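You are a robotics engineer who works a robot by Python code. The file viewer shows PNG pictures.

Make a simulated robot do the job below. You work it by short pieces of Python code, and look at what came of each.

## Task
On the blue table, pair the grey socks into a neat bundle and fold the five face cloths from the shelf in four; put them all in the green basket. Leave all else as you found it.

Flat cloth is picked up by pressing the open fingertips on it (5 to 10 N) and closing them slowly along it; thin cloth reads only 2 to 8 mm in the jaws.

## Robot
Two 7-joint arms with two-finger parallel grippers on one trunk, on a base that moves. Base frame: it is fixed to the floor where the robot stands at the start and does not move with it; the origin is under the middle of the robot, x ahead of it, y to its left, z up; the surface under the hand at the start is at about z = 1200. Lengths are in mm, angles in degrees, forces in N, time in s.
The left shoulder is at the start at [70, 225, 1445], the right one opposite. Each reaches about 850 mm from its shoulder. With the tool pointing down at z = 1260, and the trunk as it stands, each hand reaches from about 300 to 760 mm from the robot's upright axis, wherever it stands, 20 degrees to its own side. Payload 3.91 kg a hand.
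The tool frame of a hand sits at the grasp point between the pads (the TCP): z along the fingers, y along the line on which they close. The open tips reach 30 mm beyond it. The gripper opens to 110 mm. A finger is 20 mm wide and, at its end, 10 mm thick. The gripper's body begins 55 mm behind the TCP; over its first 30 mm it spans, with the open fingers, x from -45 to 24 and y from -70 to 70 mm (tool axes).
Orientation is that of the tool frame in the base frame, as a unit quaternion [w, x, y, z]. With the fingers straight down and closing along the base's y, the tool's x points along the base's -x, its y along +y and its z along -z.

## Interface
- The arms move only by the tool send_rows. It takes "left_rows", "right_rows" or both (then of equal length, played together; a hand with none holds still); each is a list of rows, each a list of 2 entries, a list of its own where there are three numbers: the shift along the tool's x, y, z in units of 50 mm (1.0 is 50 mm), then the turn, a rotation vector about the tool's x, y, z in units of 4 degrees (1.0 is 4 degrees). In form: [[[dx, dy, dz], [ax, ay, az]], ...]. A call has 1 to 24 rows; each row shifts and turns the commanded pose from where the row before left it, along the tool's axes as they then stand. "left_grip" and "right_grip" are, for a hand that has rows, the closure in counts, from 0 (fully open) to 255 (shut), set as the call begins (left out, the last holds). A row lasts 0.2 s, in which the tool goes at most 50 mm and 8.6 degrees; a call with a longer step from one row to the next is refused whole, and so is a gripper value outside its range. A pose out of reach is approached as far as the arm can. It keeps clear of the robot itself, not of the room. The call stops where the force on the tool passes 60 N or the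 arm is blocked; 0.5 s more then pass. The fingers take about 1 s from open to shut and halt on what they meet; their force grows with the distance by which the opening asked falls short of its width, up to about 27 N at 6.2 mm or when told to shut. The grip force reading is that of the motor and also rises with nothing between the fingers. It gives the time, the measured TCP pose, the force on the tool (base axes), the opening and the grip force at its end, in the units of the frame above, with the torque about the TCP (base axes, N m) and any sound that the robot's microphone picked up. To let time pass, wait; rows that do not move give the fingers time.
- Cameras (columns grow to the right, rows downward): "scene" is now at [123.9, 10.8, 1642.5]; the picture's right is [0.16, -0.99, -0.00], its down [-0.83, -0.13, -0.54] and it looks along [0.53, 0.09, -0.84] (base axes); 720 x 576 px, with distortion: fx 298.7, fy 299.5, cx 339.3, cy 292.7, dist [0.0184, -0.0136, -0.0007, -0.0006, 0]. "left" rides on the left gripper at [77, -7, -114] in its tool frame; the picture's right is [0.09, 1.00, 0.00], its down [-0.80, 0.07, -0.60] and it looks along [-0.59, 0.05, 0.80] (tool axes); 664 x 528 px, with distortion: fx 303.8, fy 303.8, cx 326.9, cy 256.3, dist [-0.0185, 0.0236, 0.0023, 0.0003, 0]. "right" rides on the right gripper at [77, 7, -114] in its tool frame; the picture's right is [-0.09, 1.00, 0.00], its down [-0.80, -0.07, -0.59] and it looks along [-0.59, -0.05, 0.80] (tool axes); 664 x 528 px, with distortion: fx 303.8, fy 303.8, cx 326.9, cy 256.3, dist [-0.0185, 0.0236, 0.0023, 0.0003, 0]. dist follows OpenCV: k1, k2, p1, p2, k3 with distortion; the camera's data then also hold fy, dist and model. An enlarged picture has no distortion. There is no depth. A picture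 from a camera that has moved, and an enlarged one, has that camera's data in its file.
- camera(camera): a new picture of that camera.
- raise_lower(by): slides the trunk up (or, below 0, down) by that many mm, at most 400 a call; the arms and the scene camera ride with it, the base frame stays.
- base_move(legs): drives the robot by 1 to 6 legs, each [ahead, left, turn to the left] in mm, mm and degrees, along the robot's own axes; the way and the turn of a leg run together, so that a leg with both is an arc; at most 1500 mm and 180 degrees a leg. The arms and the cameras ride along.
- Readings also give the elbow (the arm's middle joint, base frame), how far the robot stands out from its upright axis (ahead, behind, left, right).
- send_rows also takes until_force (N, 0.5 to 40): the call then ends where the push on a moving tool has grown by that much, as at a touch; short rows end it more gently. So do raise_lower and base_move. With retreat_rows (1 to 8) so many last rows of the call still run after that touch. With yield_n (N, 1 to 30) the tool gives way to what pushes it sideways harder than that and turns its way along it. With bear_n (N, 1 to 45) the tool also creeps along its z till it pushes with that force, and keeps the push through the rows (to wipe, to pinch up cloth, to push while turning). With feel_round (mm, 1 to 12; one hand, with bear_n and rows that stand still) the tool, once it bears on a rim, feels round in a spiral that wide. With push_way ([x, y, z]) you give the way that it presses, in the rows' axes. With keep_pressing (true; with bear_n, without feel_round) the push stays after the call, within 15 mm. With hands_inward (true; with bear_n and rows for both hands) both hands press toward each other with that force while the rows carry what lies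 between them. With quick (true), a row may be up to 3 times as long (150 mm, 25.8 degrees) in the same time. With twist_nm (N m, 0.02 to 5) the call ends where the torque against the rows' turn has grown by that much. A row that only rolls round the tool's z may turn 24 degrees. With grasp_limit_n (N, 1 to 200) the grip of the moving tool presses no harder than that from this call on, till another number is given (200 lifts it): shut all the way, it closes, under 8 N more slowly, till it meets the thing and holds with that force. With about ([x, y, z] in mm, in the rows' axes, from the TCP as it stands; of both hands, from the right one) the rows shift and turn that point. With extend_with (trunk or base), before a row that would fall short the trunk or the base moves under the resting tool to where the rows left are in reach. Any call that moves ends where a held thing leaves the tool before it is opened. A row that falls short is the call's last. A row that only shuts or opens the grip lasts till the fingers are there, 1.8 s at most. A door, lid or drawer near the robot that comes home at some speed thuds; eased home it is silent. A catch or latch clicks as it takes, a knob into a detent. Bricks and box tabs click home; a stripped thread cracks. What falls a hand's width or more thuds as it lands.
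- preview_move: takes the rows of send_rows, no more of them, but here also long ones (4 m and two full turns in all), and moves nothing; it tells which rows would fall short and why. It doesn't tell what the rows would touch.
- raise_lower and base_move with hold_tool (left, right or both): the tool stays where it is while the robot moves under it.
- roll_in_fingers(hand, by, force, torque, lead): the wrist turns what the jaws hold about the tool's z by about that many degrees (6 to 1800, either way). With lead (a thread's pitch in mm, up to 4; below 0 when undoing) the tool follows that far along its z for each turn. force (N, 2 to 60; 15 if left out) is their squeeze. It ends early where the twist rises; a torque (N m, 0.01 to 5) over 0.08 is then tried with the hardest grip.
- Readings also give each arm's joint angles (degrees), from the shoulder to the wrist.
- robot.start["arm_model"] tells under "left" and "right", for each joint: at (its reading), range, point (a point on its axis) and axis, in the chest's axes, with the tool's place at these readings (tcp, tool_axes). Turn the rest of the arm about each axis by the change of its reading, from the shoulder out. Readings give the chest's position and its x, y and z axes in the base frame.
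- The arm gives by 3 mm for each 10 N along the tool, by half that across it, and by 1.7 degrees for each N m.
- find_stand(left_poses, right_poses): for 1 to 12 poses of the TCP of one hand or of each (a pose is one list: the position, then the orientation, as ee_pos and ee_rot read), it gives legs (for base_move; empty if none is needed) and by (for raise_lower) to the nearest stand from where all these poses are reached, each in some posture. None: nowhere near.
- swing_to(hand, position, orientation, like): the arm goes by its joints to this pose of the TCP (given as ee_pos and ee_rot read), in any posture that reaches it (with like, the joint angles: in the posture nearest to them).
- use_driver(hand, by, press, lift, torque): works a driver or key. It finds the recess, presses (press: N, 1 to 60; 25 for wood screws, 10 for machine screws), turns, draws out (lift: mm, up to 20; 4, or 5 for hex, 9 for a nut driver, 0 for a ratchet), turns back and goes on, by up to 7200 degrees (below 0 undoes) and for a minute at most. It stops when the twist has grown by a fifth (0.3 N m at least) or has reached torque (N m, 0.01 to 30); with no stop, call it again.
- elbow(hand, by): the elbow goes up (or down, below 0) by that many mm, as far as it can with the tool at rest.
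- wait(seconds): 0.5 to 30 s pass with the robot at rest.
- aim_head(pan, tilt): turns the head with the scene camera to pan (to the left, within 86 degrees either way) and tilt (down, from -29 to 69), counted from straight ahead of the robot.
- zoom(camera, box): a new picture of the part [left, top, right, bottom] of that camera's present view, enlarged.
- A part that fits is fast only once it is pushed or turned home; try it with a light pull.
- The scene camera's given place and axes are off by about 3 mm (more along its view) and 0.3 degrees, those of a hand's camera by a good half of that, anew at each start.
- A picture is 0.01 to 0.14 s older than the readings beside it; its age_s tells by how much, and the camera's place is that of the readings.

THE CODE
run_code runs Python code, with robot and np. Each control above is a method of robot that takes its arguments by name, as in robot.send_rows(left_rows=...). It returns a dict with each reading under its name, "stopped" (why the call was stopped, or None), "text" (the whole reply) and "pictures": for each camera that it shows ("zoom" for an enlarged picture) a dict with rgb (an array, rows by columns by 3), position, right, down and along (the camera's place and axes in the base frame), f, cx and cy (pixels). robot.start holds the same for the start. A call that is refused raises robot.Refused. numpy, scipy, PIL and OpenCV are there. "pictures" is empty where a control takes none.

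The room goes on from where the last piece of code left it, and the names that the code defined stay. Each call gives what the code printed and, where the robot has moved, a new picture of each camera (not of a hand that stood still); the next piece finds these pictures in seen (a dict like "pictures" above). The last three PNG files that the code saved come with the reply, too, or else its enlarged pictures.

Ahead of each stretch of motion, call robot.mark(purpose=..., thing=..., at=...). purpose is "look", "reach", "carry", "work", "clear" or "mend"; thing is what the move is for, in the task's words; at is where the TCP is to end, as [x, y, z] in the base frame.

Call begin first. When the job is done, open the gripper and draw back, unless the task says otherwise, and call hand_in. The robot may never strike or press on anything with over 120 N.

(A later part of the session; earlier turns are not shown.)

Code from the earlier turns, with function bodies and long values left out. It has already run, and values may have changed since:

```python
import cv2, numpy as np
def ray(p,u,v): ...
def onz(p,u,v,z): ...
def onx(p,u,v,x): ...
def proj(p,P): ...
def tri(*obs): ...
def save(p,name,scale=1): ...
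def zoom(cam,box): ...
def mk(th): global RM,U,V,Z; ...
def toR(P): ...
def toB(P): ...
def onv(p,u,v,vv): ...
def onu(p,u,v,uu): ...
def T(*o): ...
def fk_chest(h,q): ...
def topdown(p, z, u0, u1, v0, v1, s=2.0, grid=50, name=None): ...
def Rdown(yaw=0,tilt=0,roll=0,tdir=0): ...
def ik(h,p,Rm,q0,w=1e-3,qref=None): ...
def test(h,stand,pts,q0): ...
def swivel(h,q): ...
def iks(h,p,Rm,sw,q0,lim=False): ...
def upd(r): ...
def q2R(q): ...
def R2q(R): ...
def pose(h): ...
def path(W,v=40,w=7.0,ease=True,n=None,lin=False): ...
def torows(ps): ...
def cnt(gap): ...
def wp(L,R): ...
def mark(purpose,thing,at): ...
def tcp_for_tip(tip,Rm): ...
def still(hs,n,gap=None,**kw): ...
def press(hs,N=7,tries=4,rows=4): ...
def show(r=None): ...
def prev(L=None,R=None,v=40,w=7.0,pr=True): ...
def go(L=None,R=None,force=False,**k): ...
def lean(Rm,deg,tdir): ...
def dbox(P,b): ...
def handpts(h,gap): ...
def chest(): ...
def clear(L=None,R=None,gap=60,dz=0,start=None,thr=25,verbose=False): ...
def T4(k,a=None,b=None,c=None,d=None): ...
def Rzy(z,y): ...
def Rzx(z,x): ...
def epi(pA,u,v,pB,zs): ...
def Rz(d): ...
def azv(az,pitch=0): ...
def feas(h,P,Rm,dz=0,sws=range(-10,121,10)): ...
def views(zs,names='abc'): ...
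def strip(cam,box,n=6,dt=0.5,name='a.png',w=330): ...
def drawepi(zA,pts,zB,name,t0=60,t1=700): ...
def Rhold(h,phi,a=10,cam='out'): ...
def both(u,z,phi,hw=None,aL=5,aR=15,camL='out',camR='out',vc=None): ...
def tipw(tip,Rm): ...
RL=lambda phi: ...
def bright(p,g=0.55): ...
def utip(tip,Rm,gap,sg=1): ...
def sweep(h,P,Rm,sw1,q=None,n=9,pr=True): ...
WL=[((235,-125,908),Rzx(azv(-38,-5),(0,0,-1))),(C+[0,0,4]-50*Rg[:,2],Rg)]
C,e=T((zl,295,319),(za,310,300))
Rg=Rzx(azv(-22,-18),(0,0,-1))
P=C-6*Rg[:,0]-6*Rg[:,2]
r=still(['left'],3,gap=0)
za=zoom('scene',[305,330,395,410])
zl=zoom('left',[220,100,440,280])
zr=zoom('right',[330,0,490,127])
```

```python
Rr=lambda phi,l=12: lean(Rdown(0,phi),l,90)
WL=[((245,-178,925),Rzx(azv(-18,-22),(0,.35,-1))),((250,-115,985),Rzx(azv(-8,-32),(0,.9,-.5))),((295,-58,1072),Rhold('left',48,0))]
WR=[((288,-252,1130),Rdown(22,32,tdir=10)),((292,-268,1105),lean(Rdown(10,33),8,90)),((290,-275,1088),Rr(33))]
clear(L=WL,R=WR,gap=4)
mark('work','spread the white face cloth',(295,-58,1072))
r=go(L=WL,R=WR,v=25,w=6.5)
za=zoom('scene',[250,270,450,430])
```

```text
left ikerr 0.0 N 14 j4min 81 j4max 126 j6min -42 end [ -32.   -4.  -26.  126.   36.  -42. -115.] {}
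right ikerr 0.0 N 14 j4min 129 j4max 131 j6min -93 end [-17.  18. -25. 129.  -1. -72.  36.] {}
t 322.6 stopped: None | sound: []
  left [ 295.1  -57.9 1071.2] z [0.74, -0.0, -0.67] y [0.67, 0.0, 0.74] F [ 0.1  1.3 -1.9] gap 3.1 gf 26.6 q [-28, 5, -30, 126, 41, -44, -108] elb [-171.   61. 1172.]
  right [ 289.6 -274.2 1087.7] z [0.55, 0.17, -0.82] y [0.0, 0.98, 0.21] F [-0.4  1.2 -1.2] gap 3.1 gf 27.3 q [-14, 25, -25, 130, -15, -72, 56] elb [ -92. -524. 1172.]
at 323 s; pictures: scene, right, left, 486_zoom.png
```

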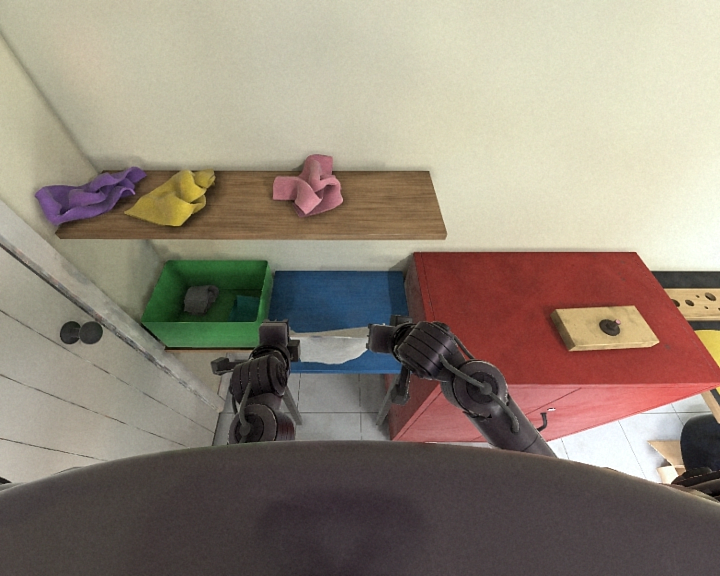

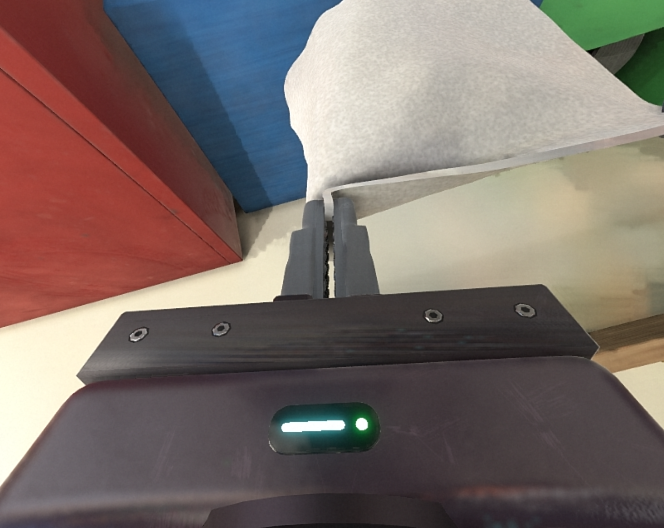

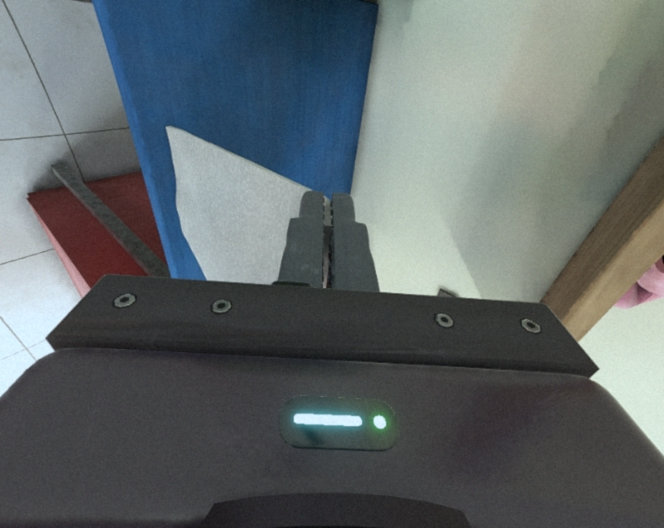

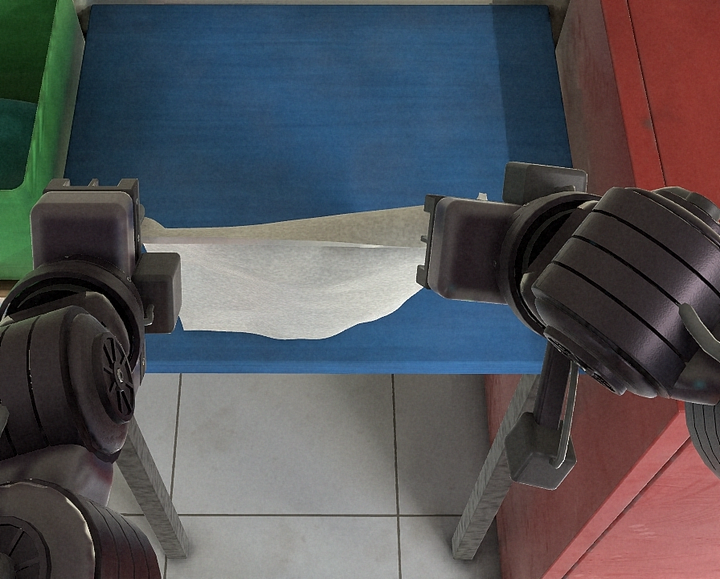

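```python
def bw(u,z,phi,tr,vl=-58,vr=-269,lr=12):
    RL_=Rhold('left',phi,0); RR_=Rr(tr,lr)
    E=np.array([u,vl,z])+6*RL_[:,2]
    return ((u,vl,z),RL_),(np.array([E[0],vr,E[2]])-30*RR_[:,2]-10*RR_[:,0],RR_)
mark('work','lay the white face cloth flat on the blue table',(490,-58,846))
a=bw(243,1060,36,25)
r=go(L=[a[0]],R=[a[1]],v=25,quiet=True)
r=upd(robot.raise_lower(by=-94))
pts=[bw(262,935,28,20),bw(330,895,28,18),bw(420,860,30,14),bw(490,846,35,12)]
WL=[p[0] for p in pts];WR=[p[1] for p in pts]
clear(L=WL,R=WR,gap=4)
r=go(L=WL,R=WR,v=26)
za=zoom('scene',[240,250,440,410])
topdown(za,804,260,600,-380,40,s=2.5,name='td.png');save(za,'a.png')
```

```text
left ikerr 0.0 N 11 j4min 70 j4max 130 j6min -63 end [  12.  -10.   -8.   70.   18.  -47. -100.] {('fing', 'table'): (15, 10)}
right ikerr 0.0 N 11 j4min 59 j4max 134 j6min -81 end [ 27.  -9.   0.  59. -10. -73.  14.] {}
t 329.7 stopped: None | sound: []
  left [490.2 -58.  846.1] z [0.58, 0.0, -0.82] y [0.82, -0.0, 0.58] F [-1.   1.5 -1.8] gap 3.1 gf 26.8 q [11, -8, -11, 72, 17, -48, -96] elb [  28.    1. 1061.]
  right [ 496.6 -274.9  871.4] z [0.21, 0.2, -0.96] y [-0.0, 0.98, 0.21] F [-1.7  0.4 -1. ] gap 3.1 gf 27.0 q [26, -5, -3, 61, -26, -72, 32] elb [ 105. -379. 1090.]
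at 330 s; pictures: scene, right, left, td.png, a.png
```

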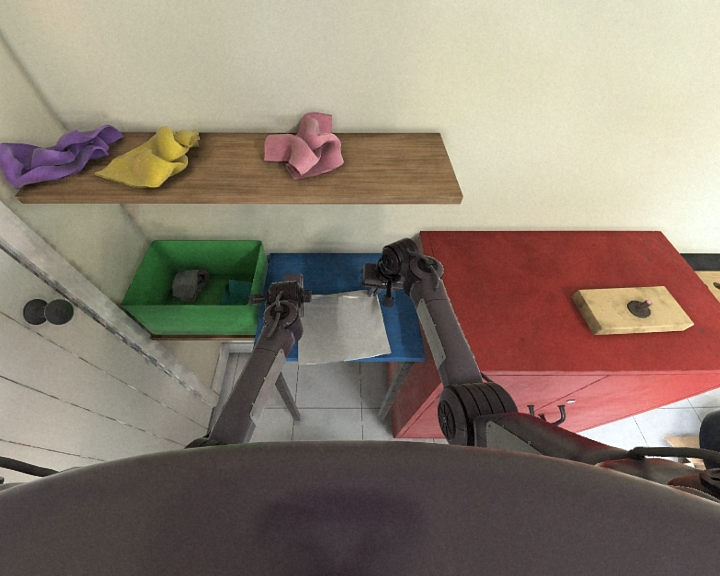

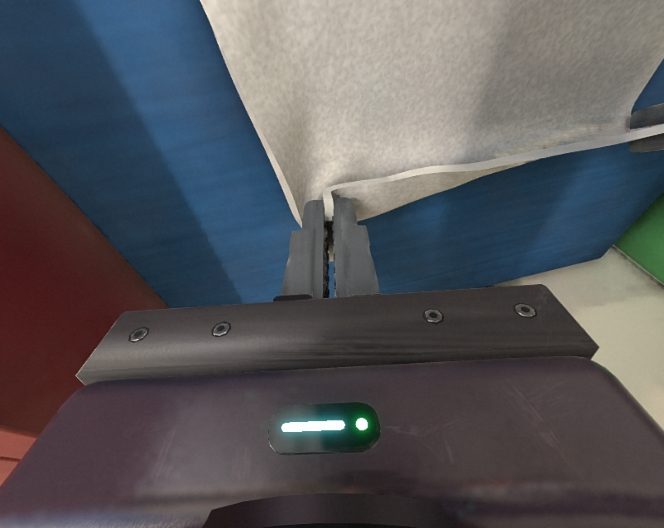

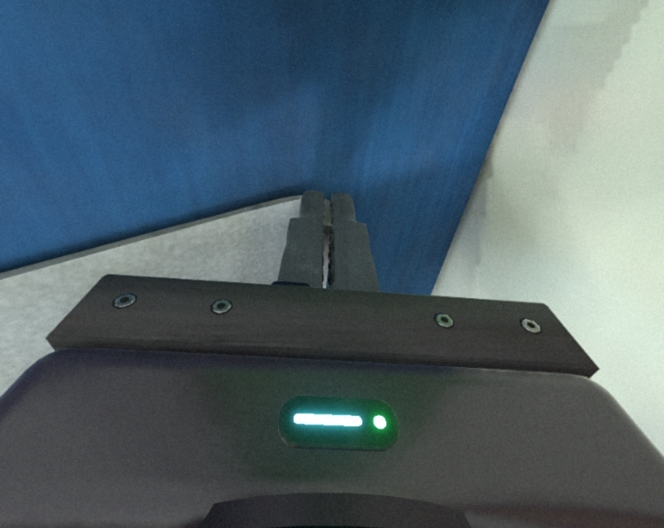

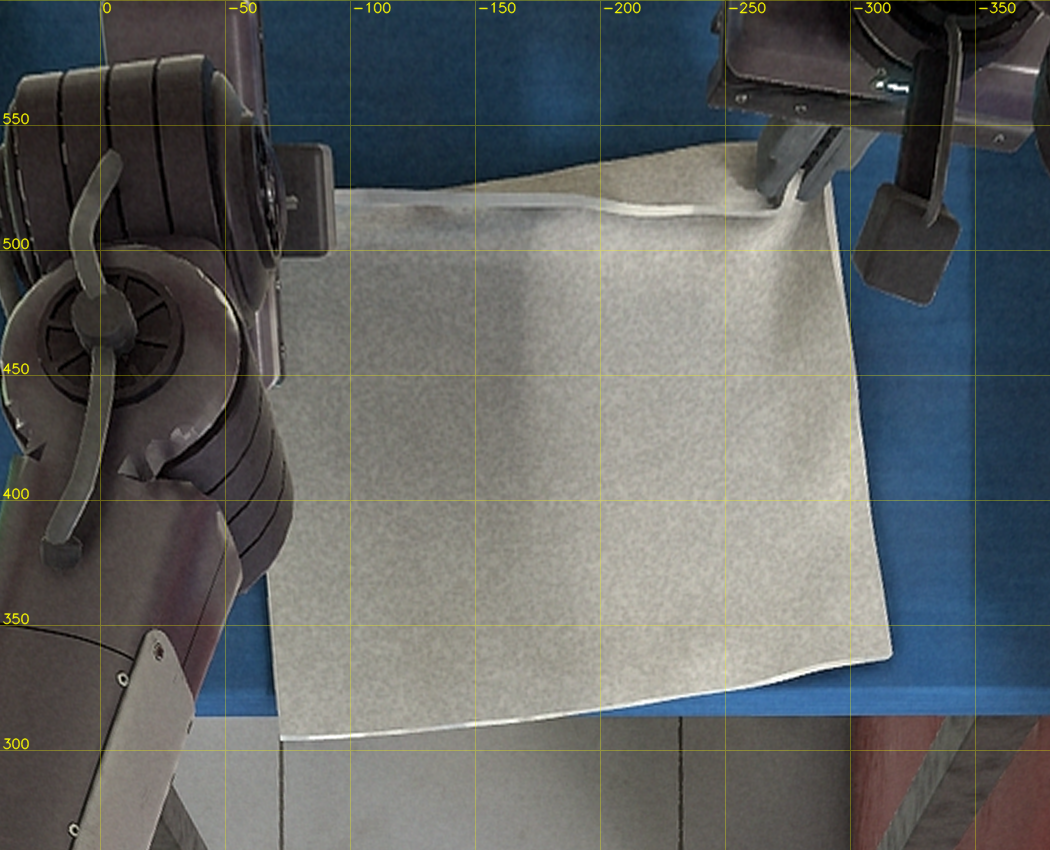

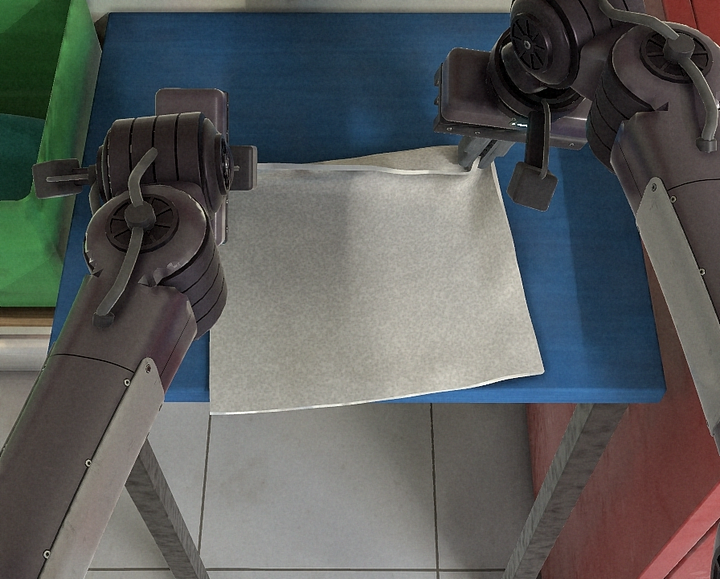

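```python
p=zoom('scene',[240,250,440,410]); save(p,'a.png')
topdown(p,803,250,600,-400,50,s=2,name='b.png')
print(pose('left'),pose('right'),chest())
```

```text
(array([490.2, -58. , 846.1]), array([[ 0. ,  0.8,  0.6],
       [ 1. , -0. ,  0. ],
       [ 0. ,  0.6, -0.8]])) (array([ 496.6, -274.9,  871.4]), array([[-1. , -0. ,  0.2],
       [ 0. ,  1. ,  0.2],
       [-0.2,  0.2, -1. ]])) [-110.2 -180.7 1349.3]
at 330 s; pictures: a.png, b.png
```

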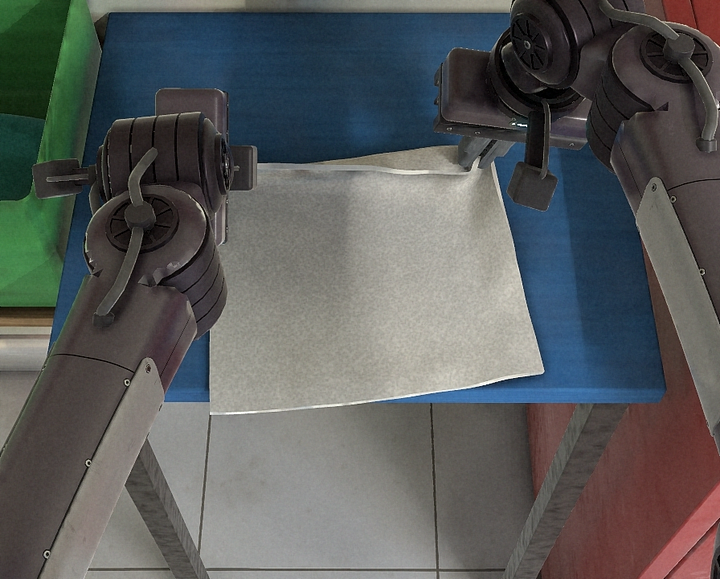

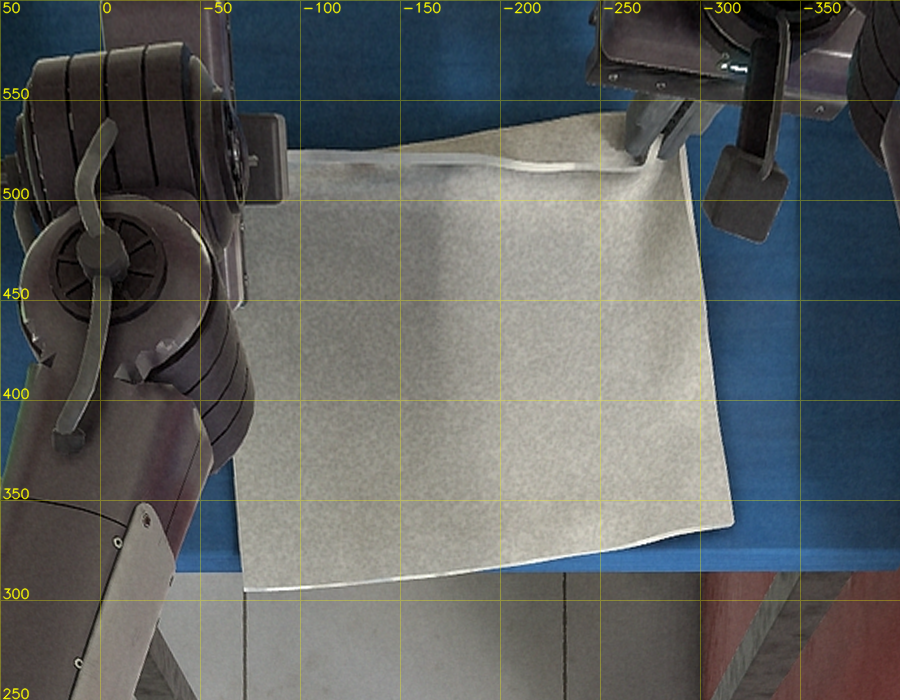

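```python
def rw(E,tr,l,yaw=0):
    Rm=Rz(yaw)@Rr(tr,l)
    return (np.array(E,float)-30*Rm[:,2]-10*Rm[:,0],Rm)
Lw=[((468,-58,885),Rhold('left',35,0)),((417,-60,914),Rz(3)@Rhold('left',38,0)),((355,-62,888),Rz(5)@Rhold('left',42,0)),((310,-63,840),Rz(5)@Rhold('left',48,0))]
Rw=[rw((488,-271,878),12,15),rw((446,-278,907),12,20,3),rw((388,-286,882),14,26,6),rw((343,-291,828),16,32,7)]
for a in Rw: print(a[0].round(0))
print(prev(Lw,Rw)); clear(Lw,Rw,gap=5)
```

```text
[ 492. -279.  908.]
[ 450. -289.  937.]
[ 392. -299.  910.]
[ 346. -307.  855.]
True
left ikerr 0.0 N 10 j4min 71 j4max 103 j6min -57 end [-22.   4. -28.  99.  33. -28. -89.] {('fing', 'table'): (11, 9)}
right ikerr 0.1 N 10 j4min 59 j4max 88 j6min -89 end [  8. -23.  40.  83. -69. -78.  28.] {('fing', 'table'): (21, 9), ('body', 'cab'): (20, 9), ('wrist', 'shelf'): (24, 3)}
at 330 s; pictures: scene
```

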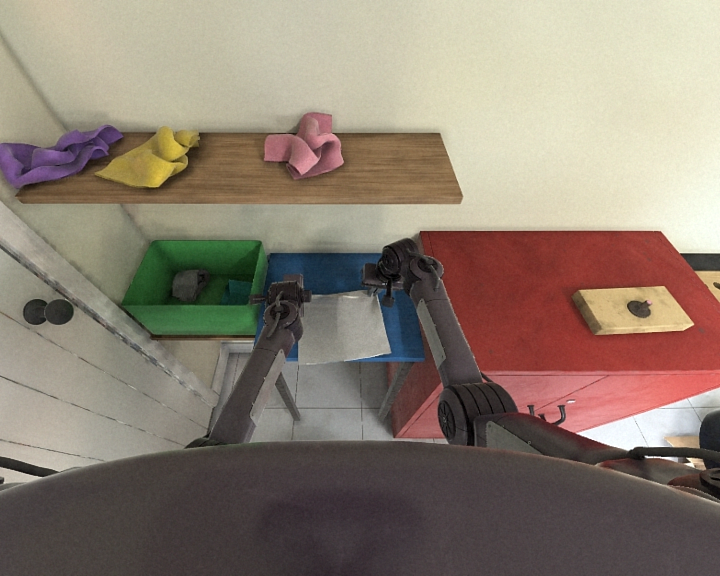

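```python
Rw=[rw((486,-271,874),13,15),rw((444,-278,904),14,20,3),rw((388,-286,882),15,26,6),rw((343,-291,828),16,30,7)]
mark('work','white face cloth',(310,-63,840))
go(Lw,Rw,v=30)
p=zoom('scene',[240,250,440,410]); save(p,'a.png')
topdown(p,810,250,600,-400,50,s=2,name='b.png')
```

```text
t 333.6 stopped: None | sound: []
  left [309.3 -67.4 840.6] z [0.74, 0.06, -0.67] y [0.67, 0.06, 0.74] F [ 2.2 -5.9 -1.9] gap 3.1 gf 27.0 q [-23, 3, -28, 99, 33, -28, -90] elb [-145.   52. 1066.]
  right [ 345.5 -303.3  856.3] z [0.2, 0.53, -0.83] y [-0.11, 0.85, 0.52] F [-0.2  6.1  2. ] gap 3.1 gf 26.9 q [14, 35, -32, 88, -57, -22, 88] elb [  31. -568. 1109.]
  !! left off by 4.5
at 334 s; pictures: scene, right, left, a.png, b.png
```

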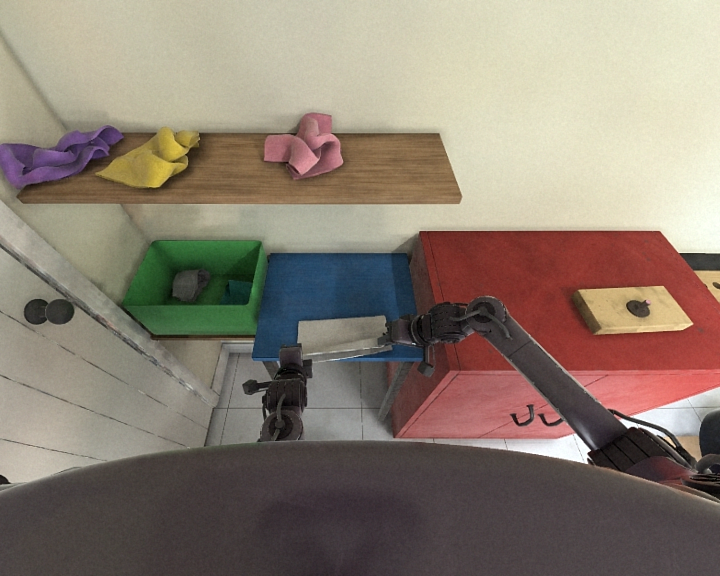

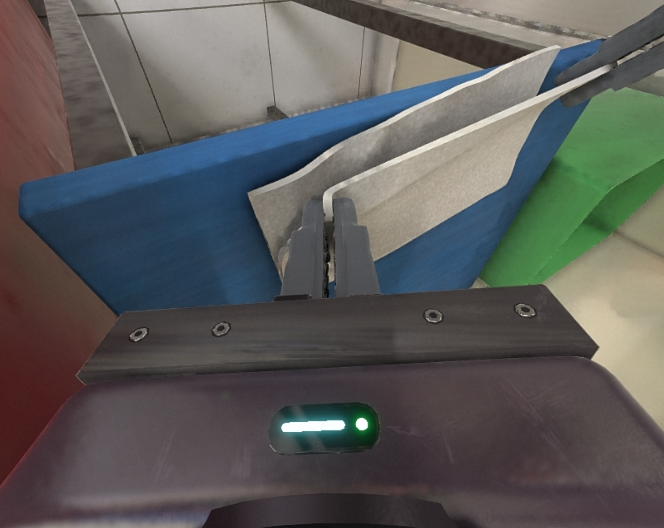

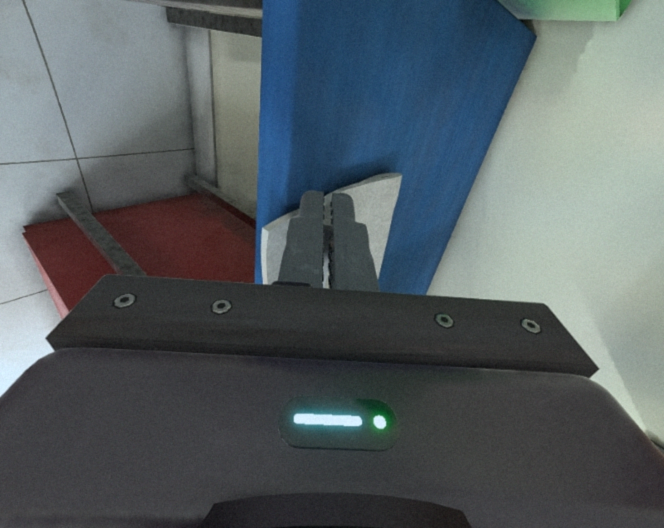

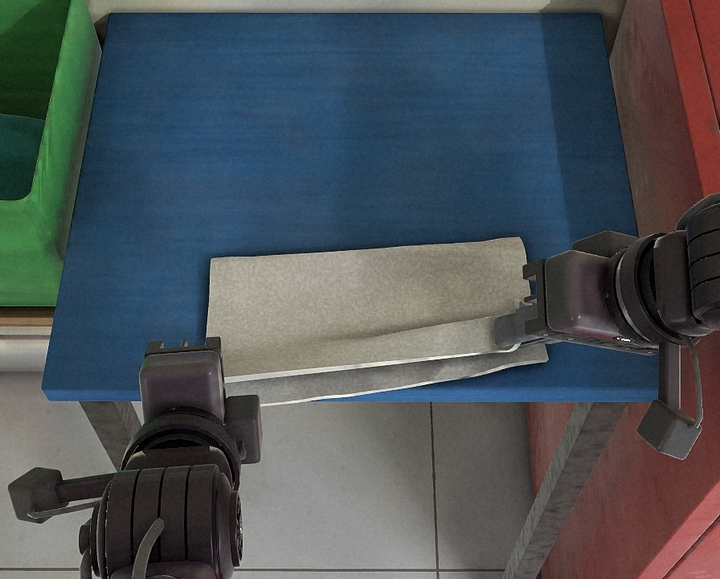

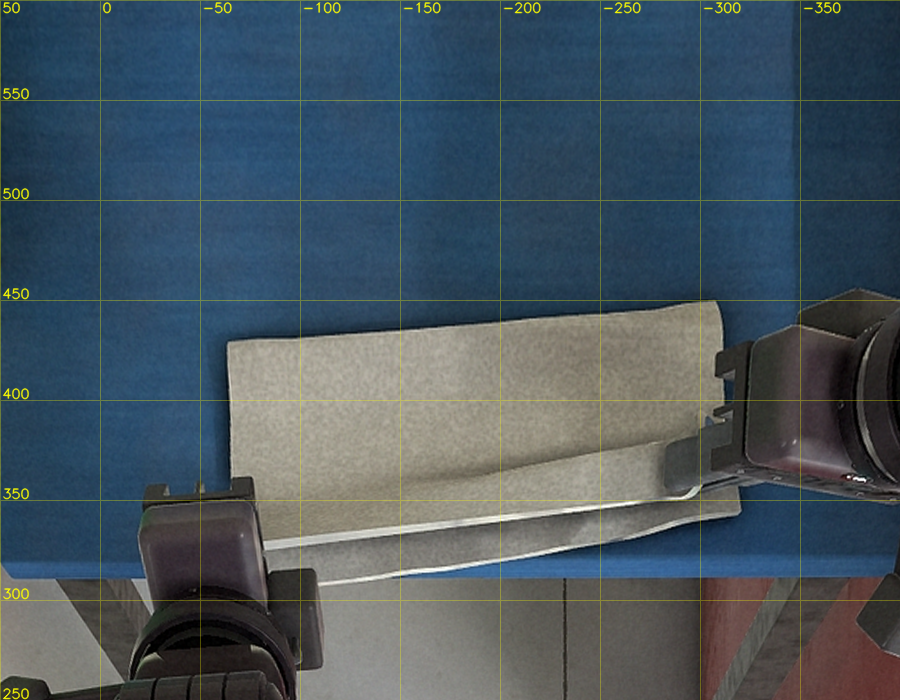

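```python
pl,Rl=pose('left'); pr,Rrr=pose('right')
mark('clear','white face cloth',(262,-30,890))
go([(pl+[0,-1,-2],Rl)],[(pr+[0,2,-4],Rrr)],gl=22,gr=22,n=3,ease=False,quiet=True)
Lw=[(pl-32*Rl[:,2]+[0,10,2],Rl),((255,-15,905),Rhold('left',58,0))]
Rw=[(pr-26*Rrr[:,2]+[0,-8,-2],Rrr),((375,-325,925),lean(Rdown(5,10),15,90))]
clear(Lw,Rw,gap=22)
go(Lw,Rw,v=30)
p=zoom('scene',[240,250,440,410]); save(p,'a.png')
topdown(p,810,250,600,-400,50,s=2,name='b.png')
```

```text
!! left off by 4.7
left ikerr 0.0 N 5 j4min 98 j4max 118 j6min -28 end [-42.  10. -19. 118.  21. -17. -90.] {('fing', 'table'): (2, 0)}
right ikerr 0.0 N 5 j4min 86 j4max 94 j6min -33 end [ 36.  38. -47.  91. -73. -33. 112.] {('fing', 'table'): (14, 0), ('body', 'cab'): (17, 1)}
t 336.9 stopped: None | sound: []
  left [255.1 -15.  905.9] z [0.85, -0.0, -0.53] y [0.53, 0.0, 0.85] F [-0.7  2.3 -1.1] gap 21.8 gf 0.0 q [-39, 19, -26, 118, 29, -18, -84] elb [-211.  132. 1115.]
  right [ 374.9 -325.1  925.7] z [0.17, 0.25, -0.95] y [-0.09, 0.97, 0.24] F [-0.2  0.7 -1.9] gap 22.1 gf 0.0 q [31, 35, -39, 91, -77, -37, 110] elb [  98. -567. 1142.]
at 337 s; pictures: scene, right, left, a.png, b.png
```

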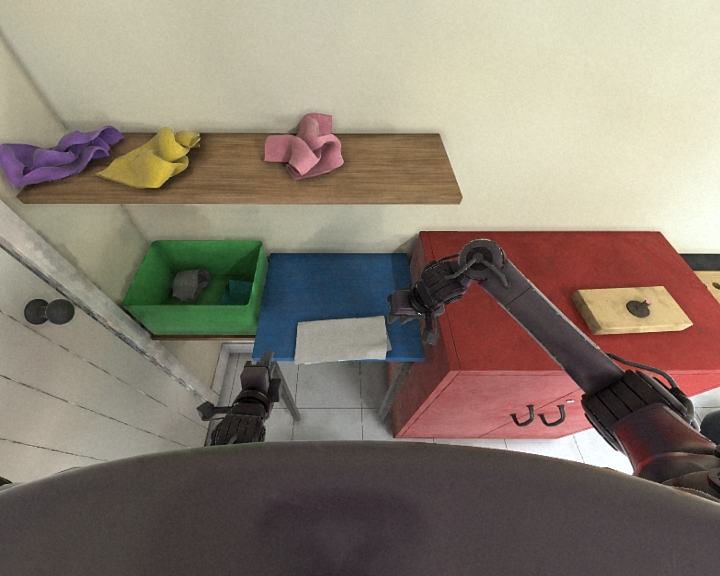

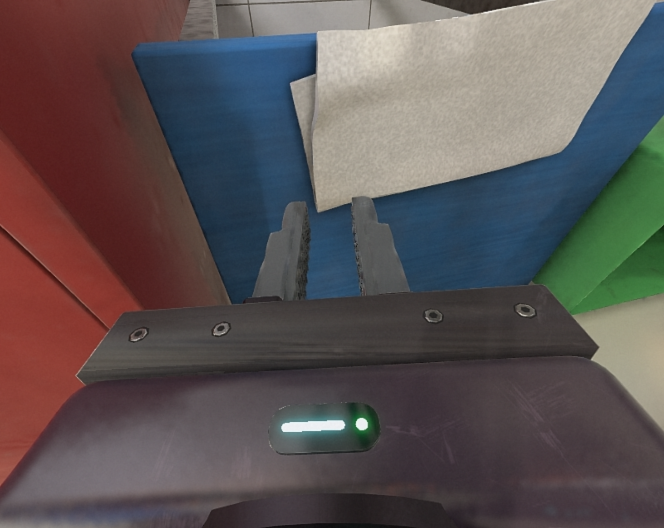

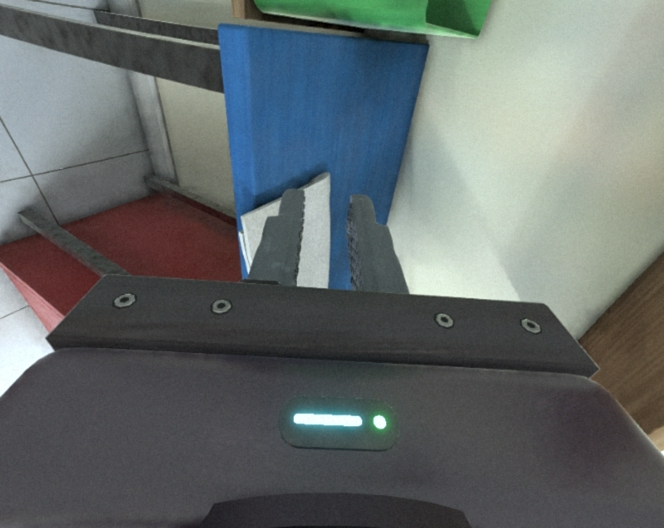

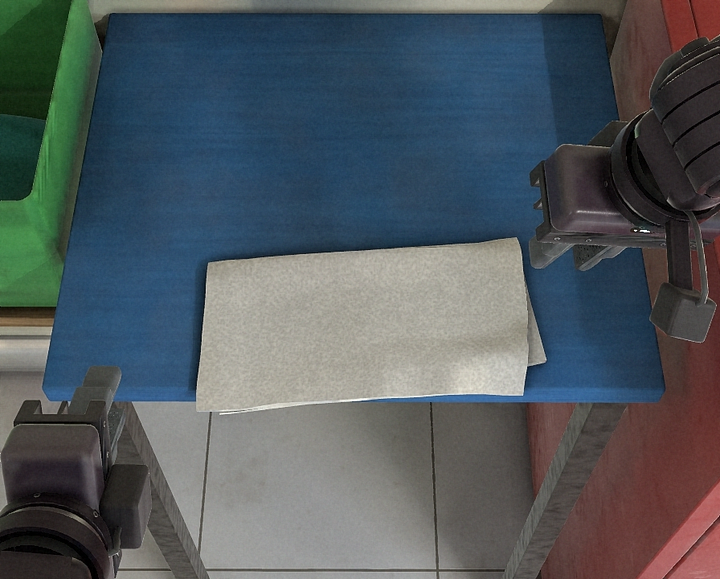

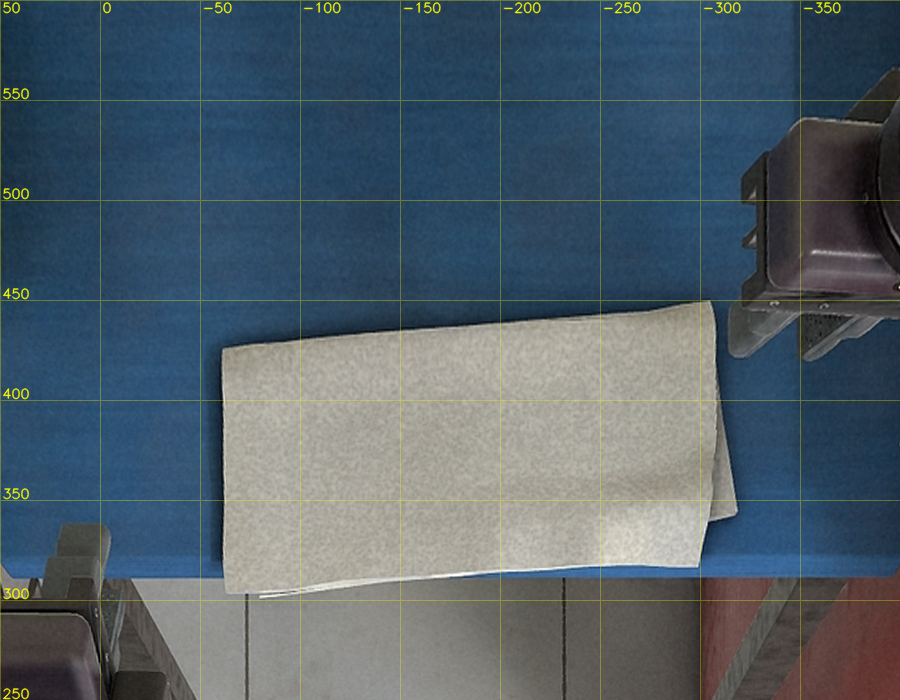

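```python
Rp=lean(Rdown(5,6),5,90)
tip=np.array([385,-293,811.])
mark('reach','white face cloth',tcp_for_tip(tip,Rp))
go(R=[tipw(tip+[0,-3,35],Rp),tipw(tip,Rp)],gr=38,v=30)
r=press(['right'],8); show(r)
r=still(['right'],6,gap=0,bear_n=8); show(r)
p=zoom('scene',[240,250,440,410]); save(p,'a.png')
topdown(p,810,250,600,-400,50,s=2,name='b.png')
```

```text
t 338.4 stopped: None | sound: []
  left [254.9 -15.  905.1] z [0.84, -0.0, -0.54] y [0.54, 0.0, 0.84] F [-0.   1.8 -1.2] gap 21.8 gf 0.0 q [-39, 19, -26, 118, 29, -18, -84] elb [-212.  131. 1114.]
  right [ 382.1 -295.3  840. ] z [0.1, 0.09, -0.99] y [-0.08, 0.99, 0.08] F [-1.  -0.2  2. ] gap 38.1 gf 0.1 q [37, 25, -53, 72, -68, -43, 104] elb [ 133. -515. 1134.]
t 340.4 stopped: None | sound: []
  left [254.6 -15.1 905.2] z [0.85, -0.0, -0.53] y [0.53, 0.0, 0.85] F [ 0.1  1.8 -1.3] gap 21.8 gf 0.0 q [-38, 18, -26, 118, 29, -18, -84] elb [-211.  132. 1114.]
  right [ 382.5 -294.5  835.1] z [0.11, 0.09, -0.99] y [-0.08, 0.99, 0.08] F [-2.  -0.6  6.9] gap 38.1 gf 0.0 q [37, 24, -54, 71, -66, -43, 103] elb [ 133. -513. 1133.]
t 342.6 stopped: None | sound: []
  left [254.7 -14.8 905.2] z [0.85, -0.0, -0.53] y [0.53, 0.0, 0.85] F [ 0.1  1.7 -1.3] gap 21.8 gf 0.1 q [-39, 18, -26, 118, 29, -18, -84] elb [-211.  132. 1114.]
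  right [ 383.3 -292.6  835.5] z [0.1, 0.1, -0.99] y [-0.08, 0.99, 0.09] F [1.1 1.5 8.1] gap 9.2 gf 26.9 q [37, 24, -54, 71, -67, -43, 103] elb [ 134. -512. 1133.]
at 343 s; pictures: scene, right, a.png, b.png
```

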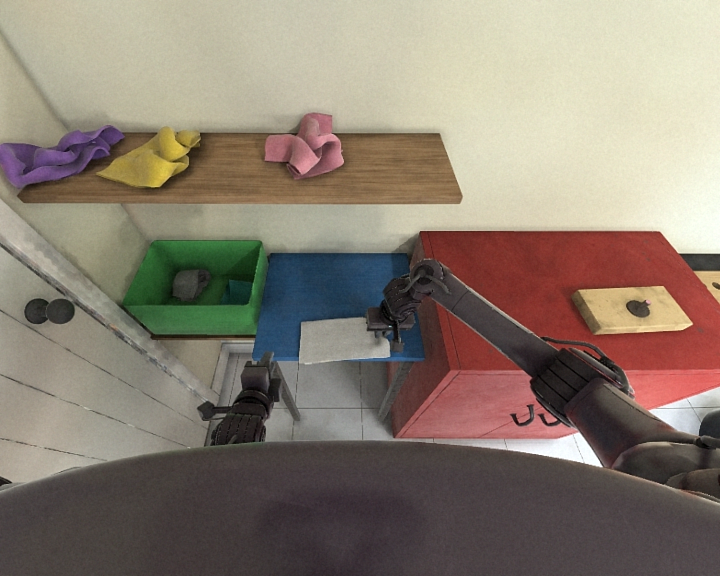

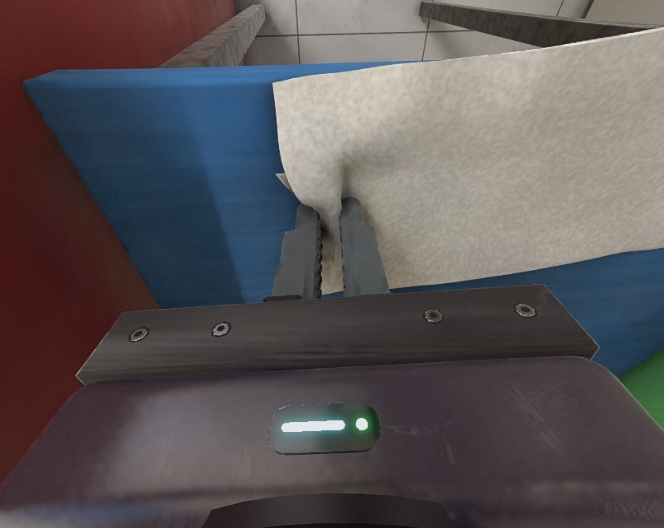

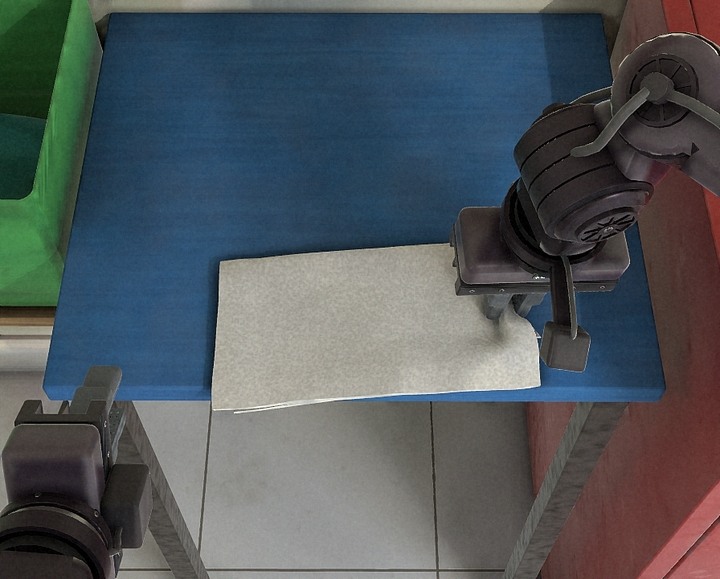

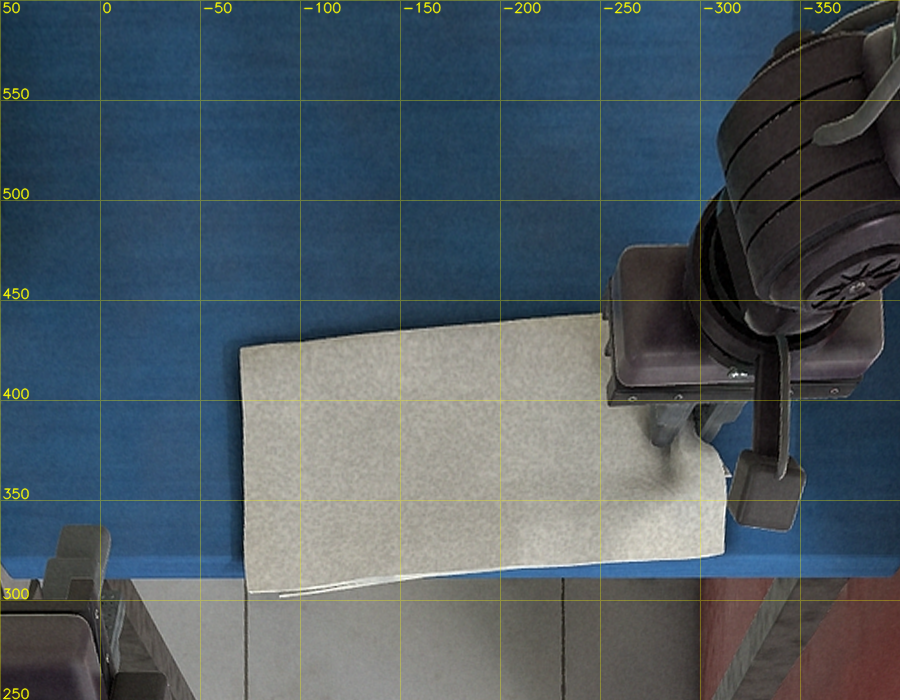

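```python
t0=pose('right')[0]+30*pose('right')[1][:,2]; print(t0)
def RR(l,t=7,y=5): return lean(Rdown(y,t),l,90)
Rw=[tipw((385,-272,848),RR(5)),tipw((379,-205,895),RR(4)),tipw((372,-135,874),RR(2)),tipw((369,-103,846),RR(0)),tipw((368,-93,826),RR(-2))]
print(prev(None,Rw)); clear(None,Rw,gap=10)
mark('work','white face cloth',Rw[-1][0])
go(R=Rw,v=28)
p=zoom('scene',[240,250,440,410]); save(p,'a.png')
topdown(p,815,250,600,-400,50,s=2,name='b.png')
```

```text
[ 386.5 -289.8  805.8]
True
right ikerr 0.0 N 10 j4min 43 j4max 77 j6min -44 end [ 54. -10. -78.  43. -68. -42. 126.] {('fing', 'table'): (3, 0)}
t 345.5 stopped: None | sound: []
  left [254.6 -14.5 905.1] z [0.85, -0.0, -0.53] y [0.53, 0.0, 0.85] F [-0.1  1.4 -1.3] gap 21.8 gf 0.0 q [-39, 18, -26, 118, 29, -18, -84] elb [-211.  132. 1115.]
  right [363.6 -92.4 851.6] z [0.13, -0.04, -0.99] y [-0.09, 0.99, -0.06] F [-0.8 -0.3  2. ] gap 7.8 gf 22.6 q [55, -10, -80, 44, -68, -42, 127] elb [ 196. -335. 1184.]
  !! right off by 4.3
at 345 s; pictures: scene, right, a.png, b.png
```

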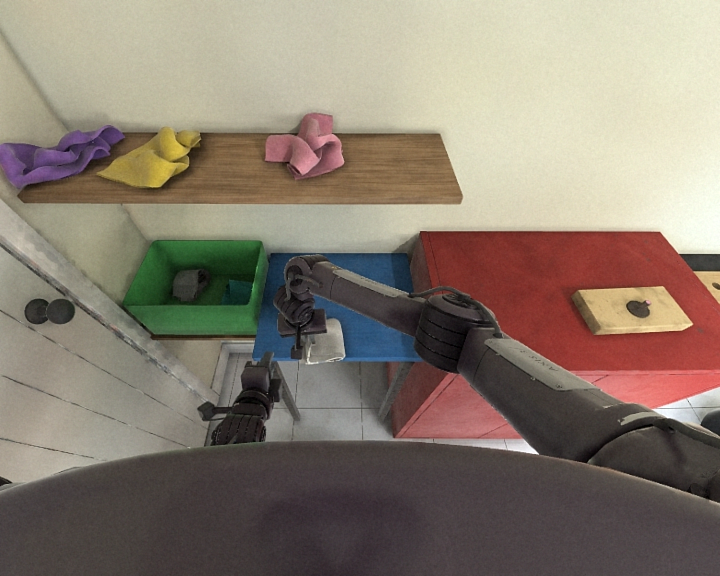

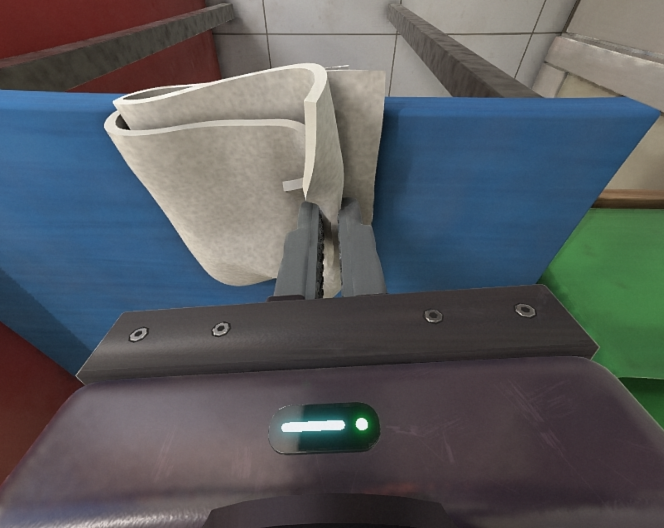

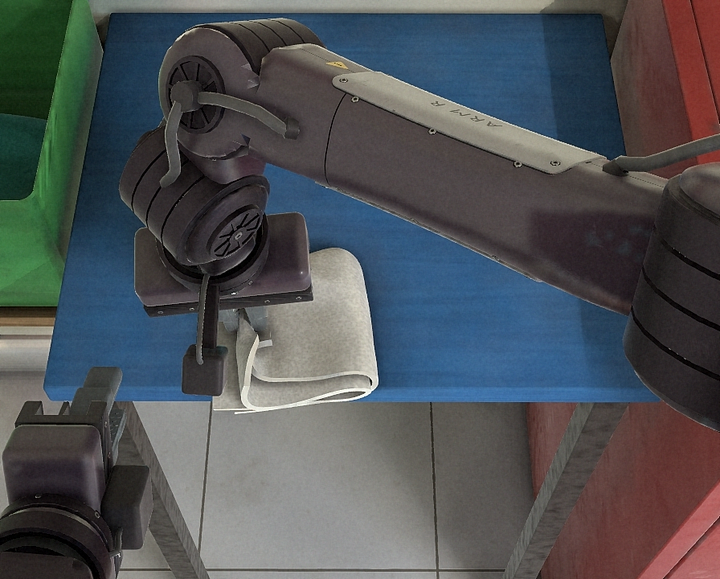

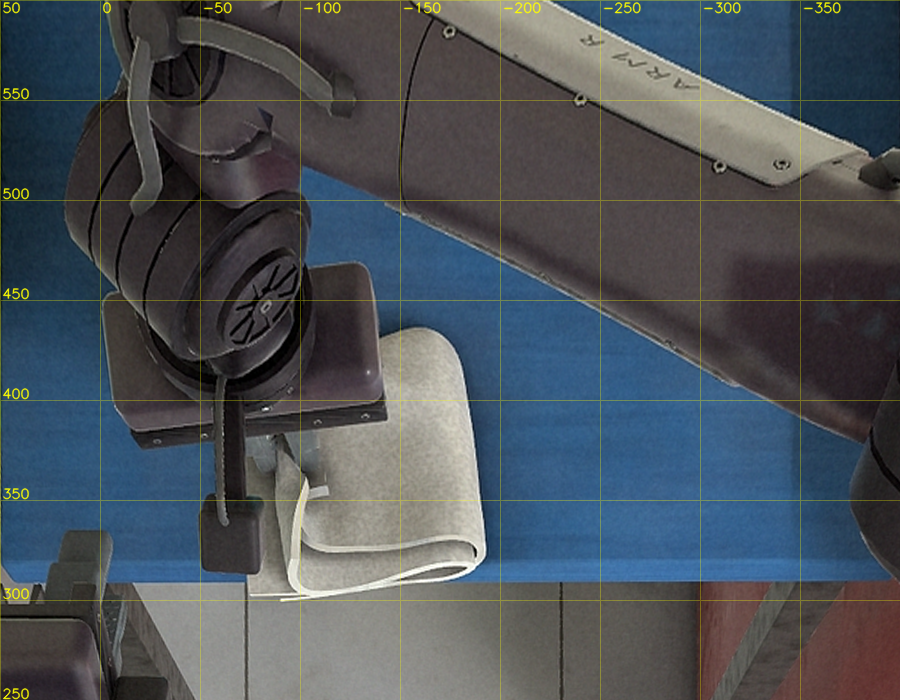

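```python
p0,R0=pose('right')
mark('clear','white face cloth',(445,-130,885))
go(R=[(p0+[0,9,5],R0)],gr=44,n=4,ease=False,quiet=True)
Rw=[(p0+[2,16,38],R0),(p0+[35,0,62],RR(0,10)),tipw((462,-128,865),Rdown(4,14))]
go(R=Rw,v=30)
p=zoom('scene',[240,250,440,410]); save(p,'a.png')
topdown(p,815,250,600,-400,50,s=2,name='b.png')
```

```text
t 349.2 stopped: None | sound: []
  left [254.9 -14.2 905.1] z [0.85, -0.01, -0.53] y [0.53, 0.0, 0.85] F [ 0.1  1.2 -1.1] gap 21.8 gf 0.1 q [-39, 19, -26, 118, 29, -18, -84] elb [-212.  131. 1115.]
  right [ 455.  -128.   894.4] z [0.24, -0.0, -0.97] y [-0.06, 1.0, -0.02] F [-1.   2.4 -0.8] gap 43.9 gf 0.1 q [61, -5, -76, 43, -63, -39, 119] elb [ 216. -360. 1208.]
at 349 s; pictures: scene, right, a.png, b.png
```

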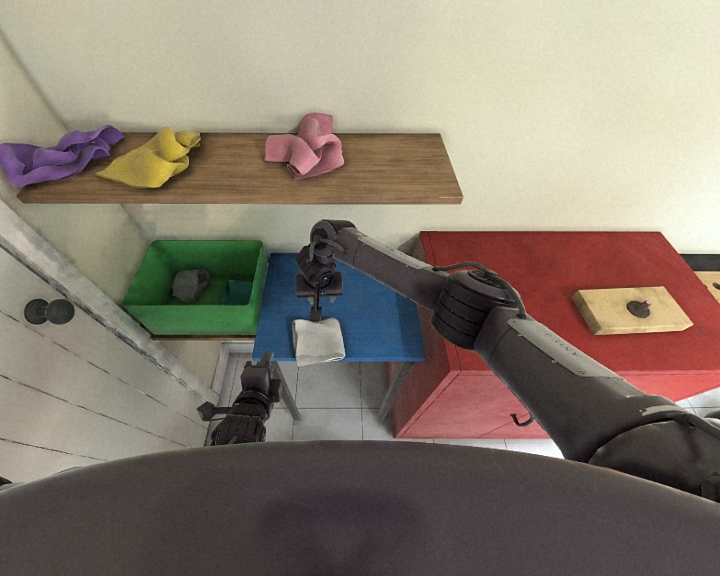

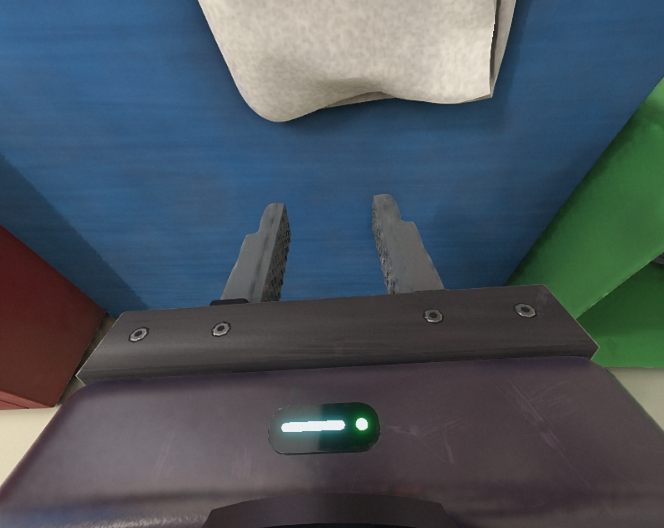

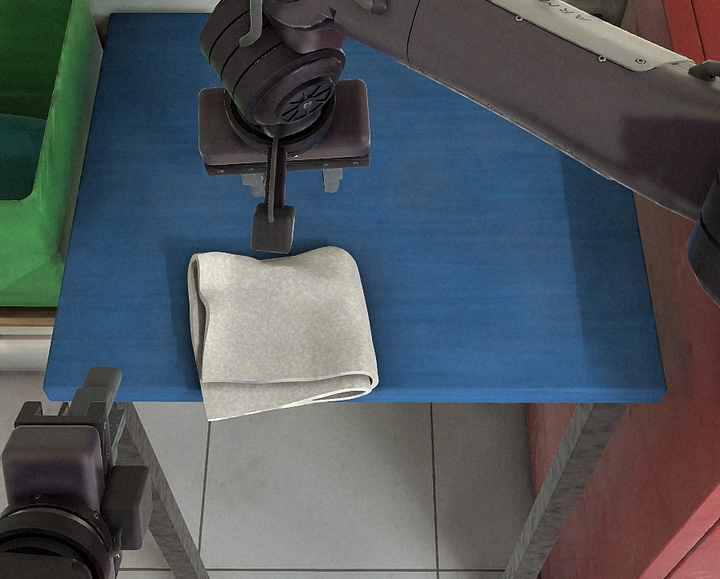

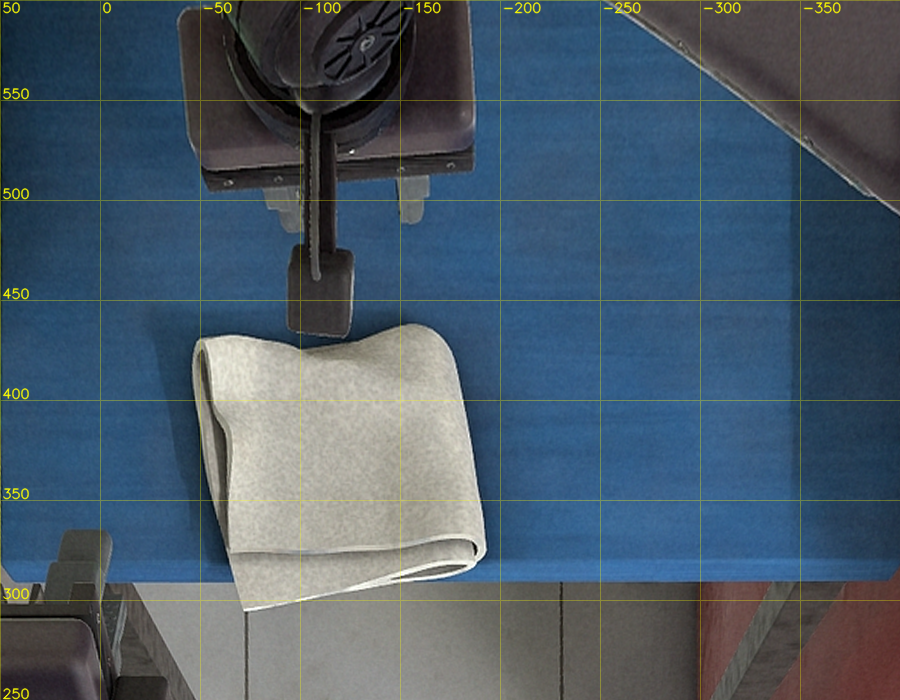

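```python
Rq=Rdown(0,14); RG=Rhold('left',80,0)
Rw=[tipw((456,-125,815),Rq),tipw((447,-125,805),Rq),tipw((415,-125,804.5),Rq)]
Lw=[((228,-75,862),Rhold('left',70,0)),((215,-112,822),Rhold('left',78,0)),((218,-124,810),RG)]
clear(Lw,Rw,gap=64)
mark('work','white face cloth',Rw[-1][0])
go(Lw,Rw,gl=64,gr=64,v=22)
p=zoom('scene',[240,250,440,410]); save(p,'a.png')
topdown(p,815,200,550,-400,50,s=2,name='b.png')
```

```text
left ikerr 0.0 N 7 j4min 76 j4max 118 j6min -18 end [-33.  -8. -24.  76.  23.  36. -93.] {}
right ikerr 0.0 N 7 j4min 33 j4max 47 j6min -47 end [ 49.  -2. -74.  47. -54. -47. 116.] {('fing', 'table'): (2, 5), ('fore', 'shelf'): (6, 0)}
t 351.7 stopped: None | sound: []
  left [ 219.  -124.5  809.7] z [0.99, 0.0, -0.17] y [0.17, -0.0, 0.99] F [ 0.2  2.1 -2.1] gap 63.9 gf 0.0 q [-29, -1, -35, 74, 39, 32, -81] elb [-175.   26. 1079.]
  right [ 407.3 -125.2  833.5] z [0.24, -0.0, -0.97] y [0.0, 1.0, -0.0] F [-1.3 -1.2  0.5] gap 63.6 gf 0.0 q [53, -2, -81, 48, -56, -42, 123] elb [ 195. -372. 1173.]
at 352 s; pictures: scene, right, left, a.png, b.png
```

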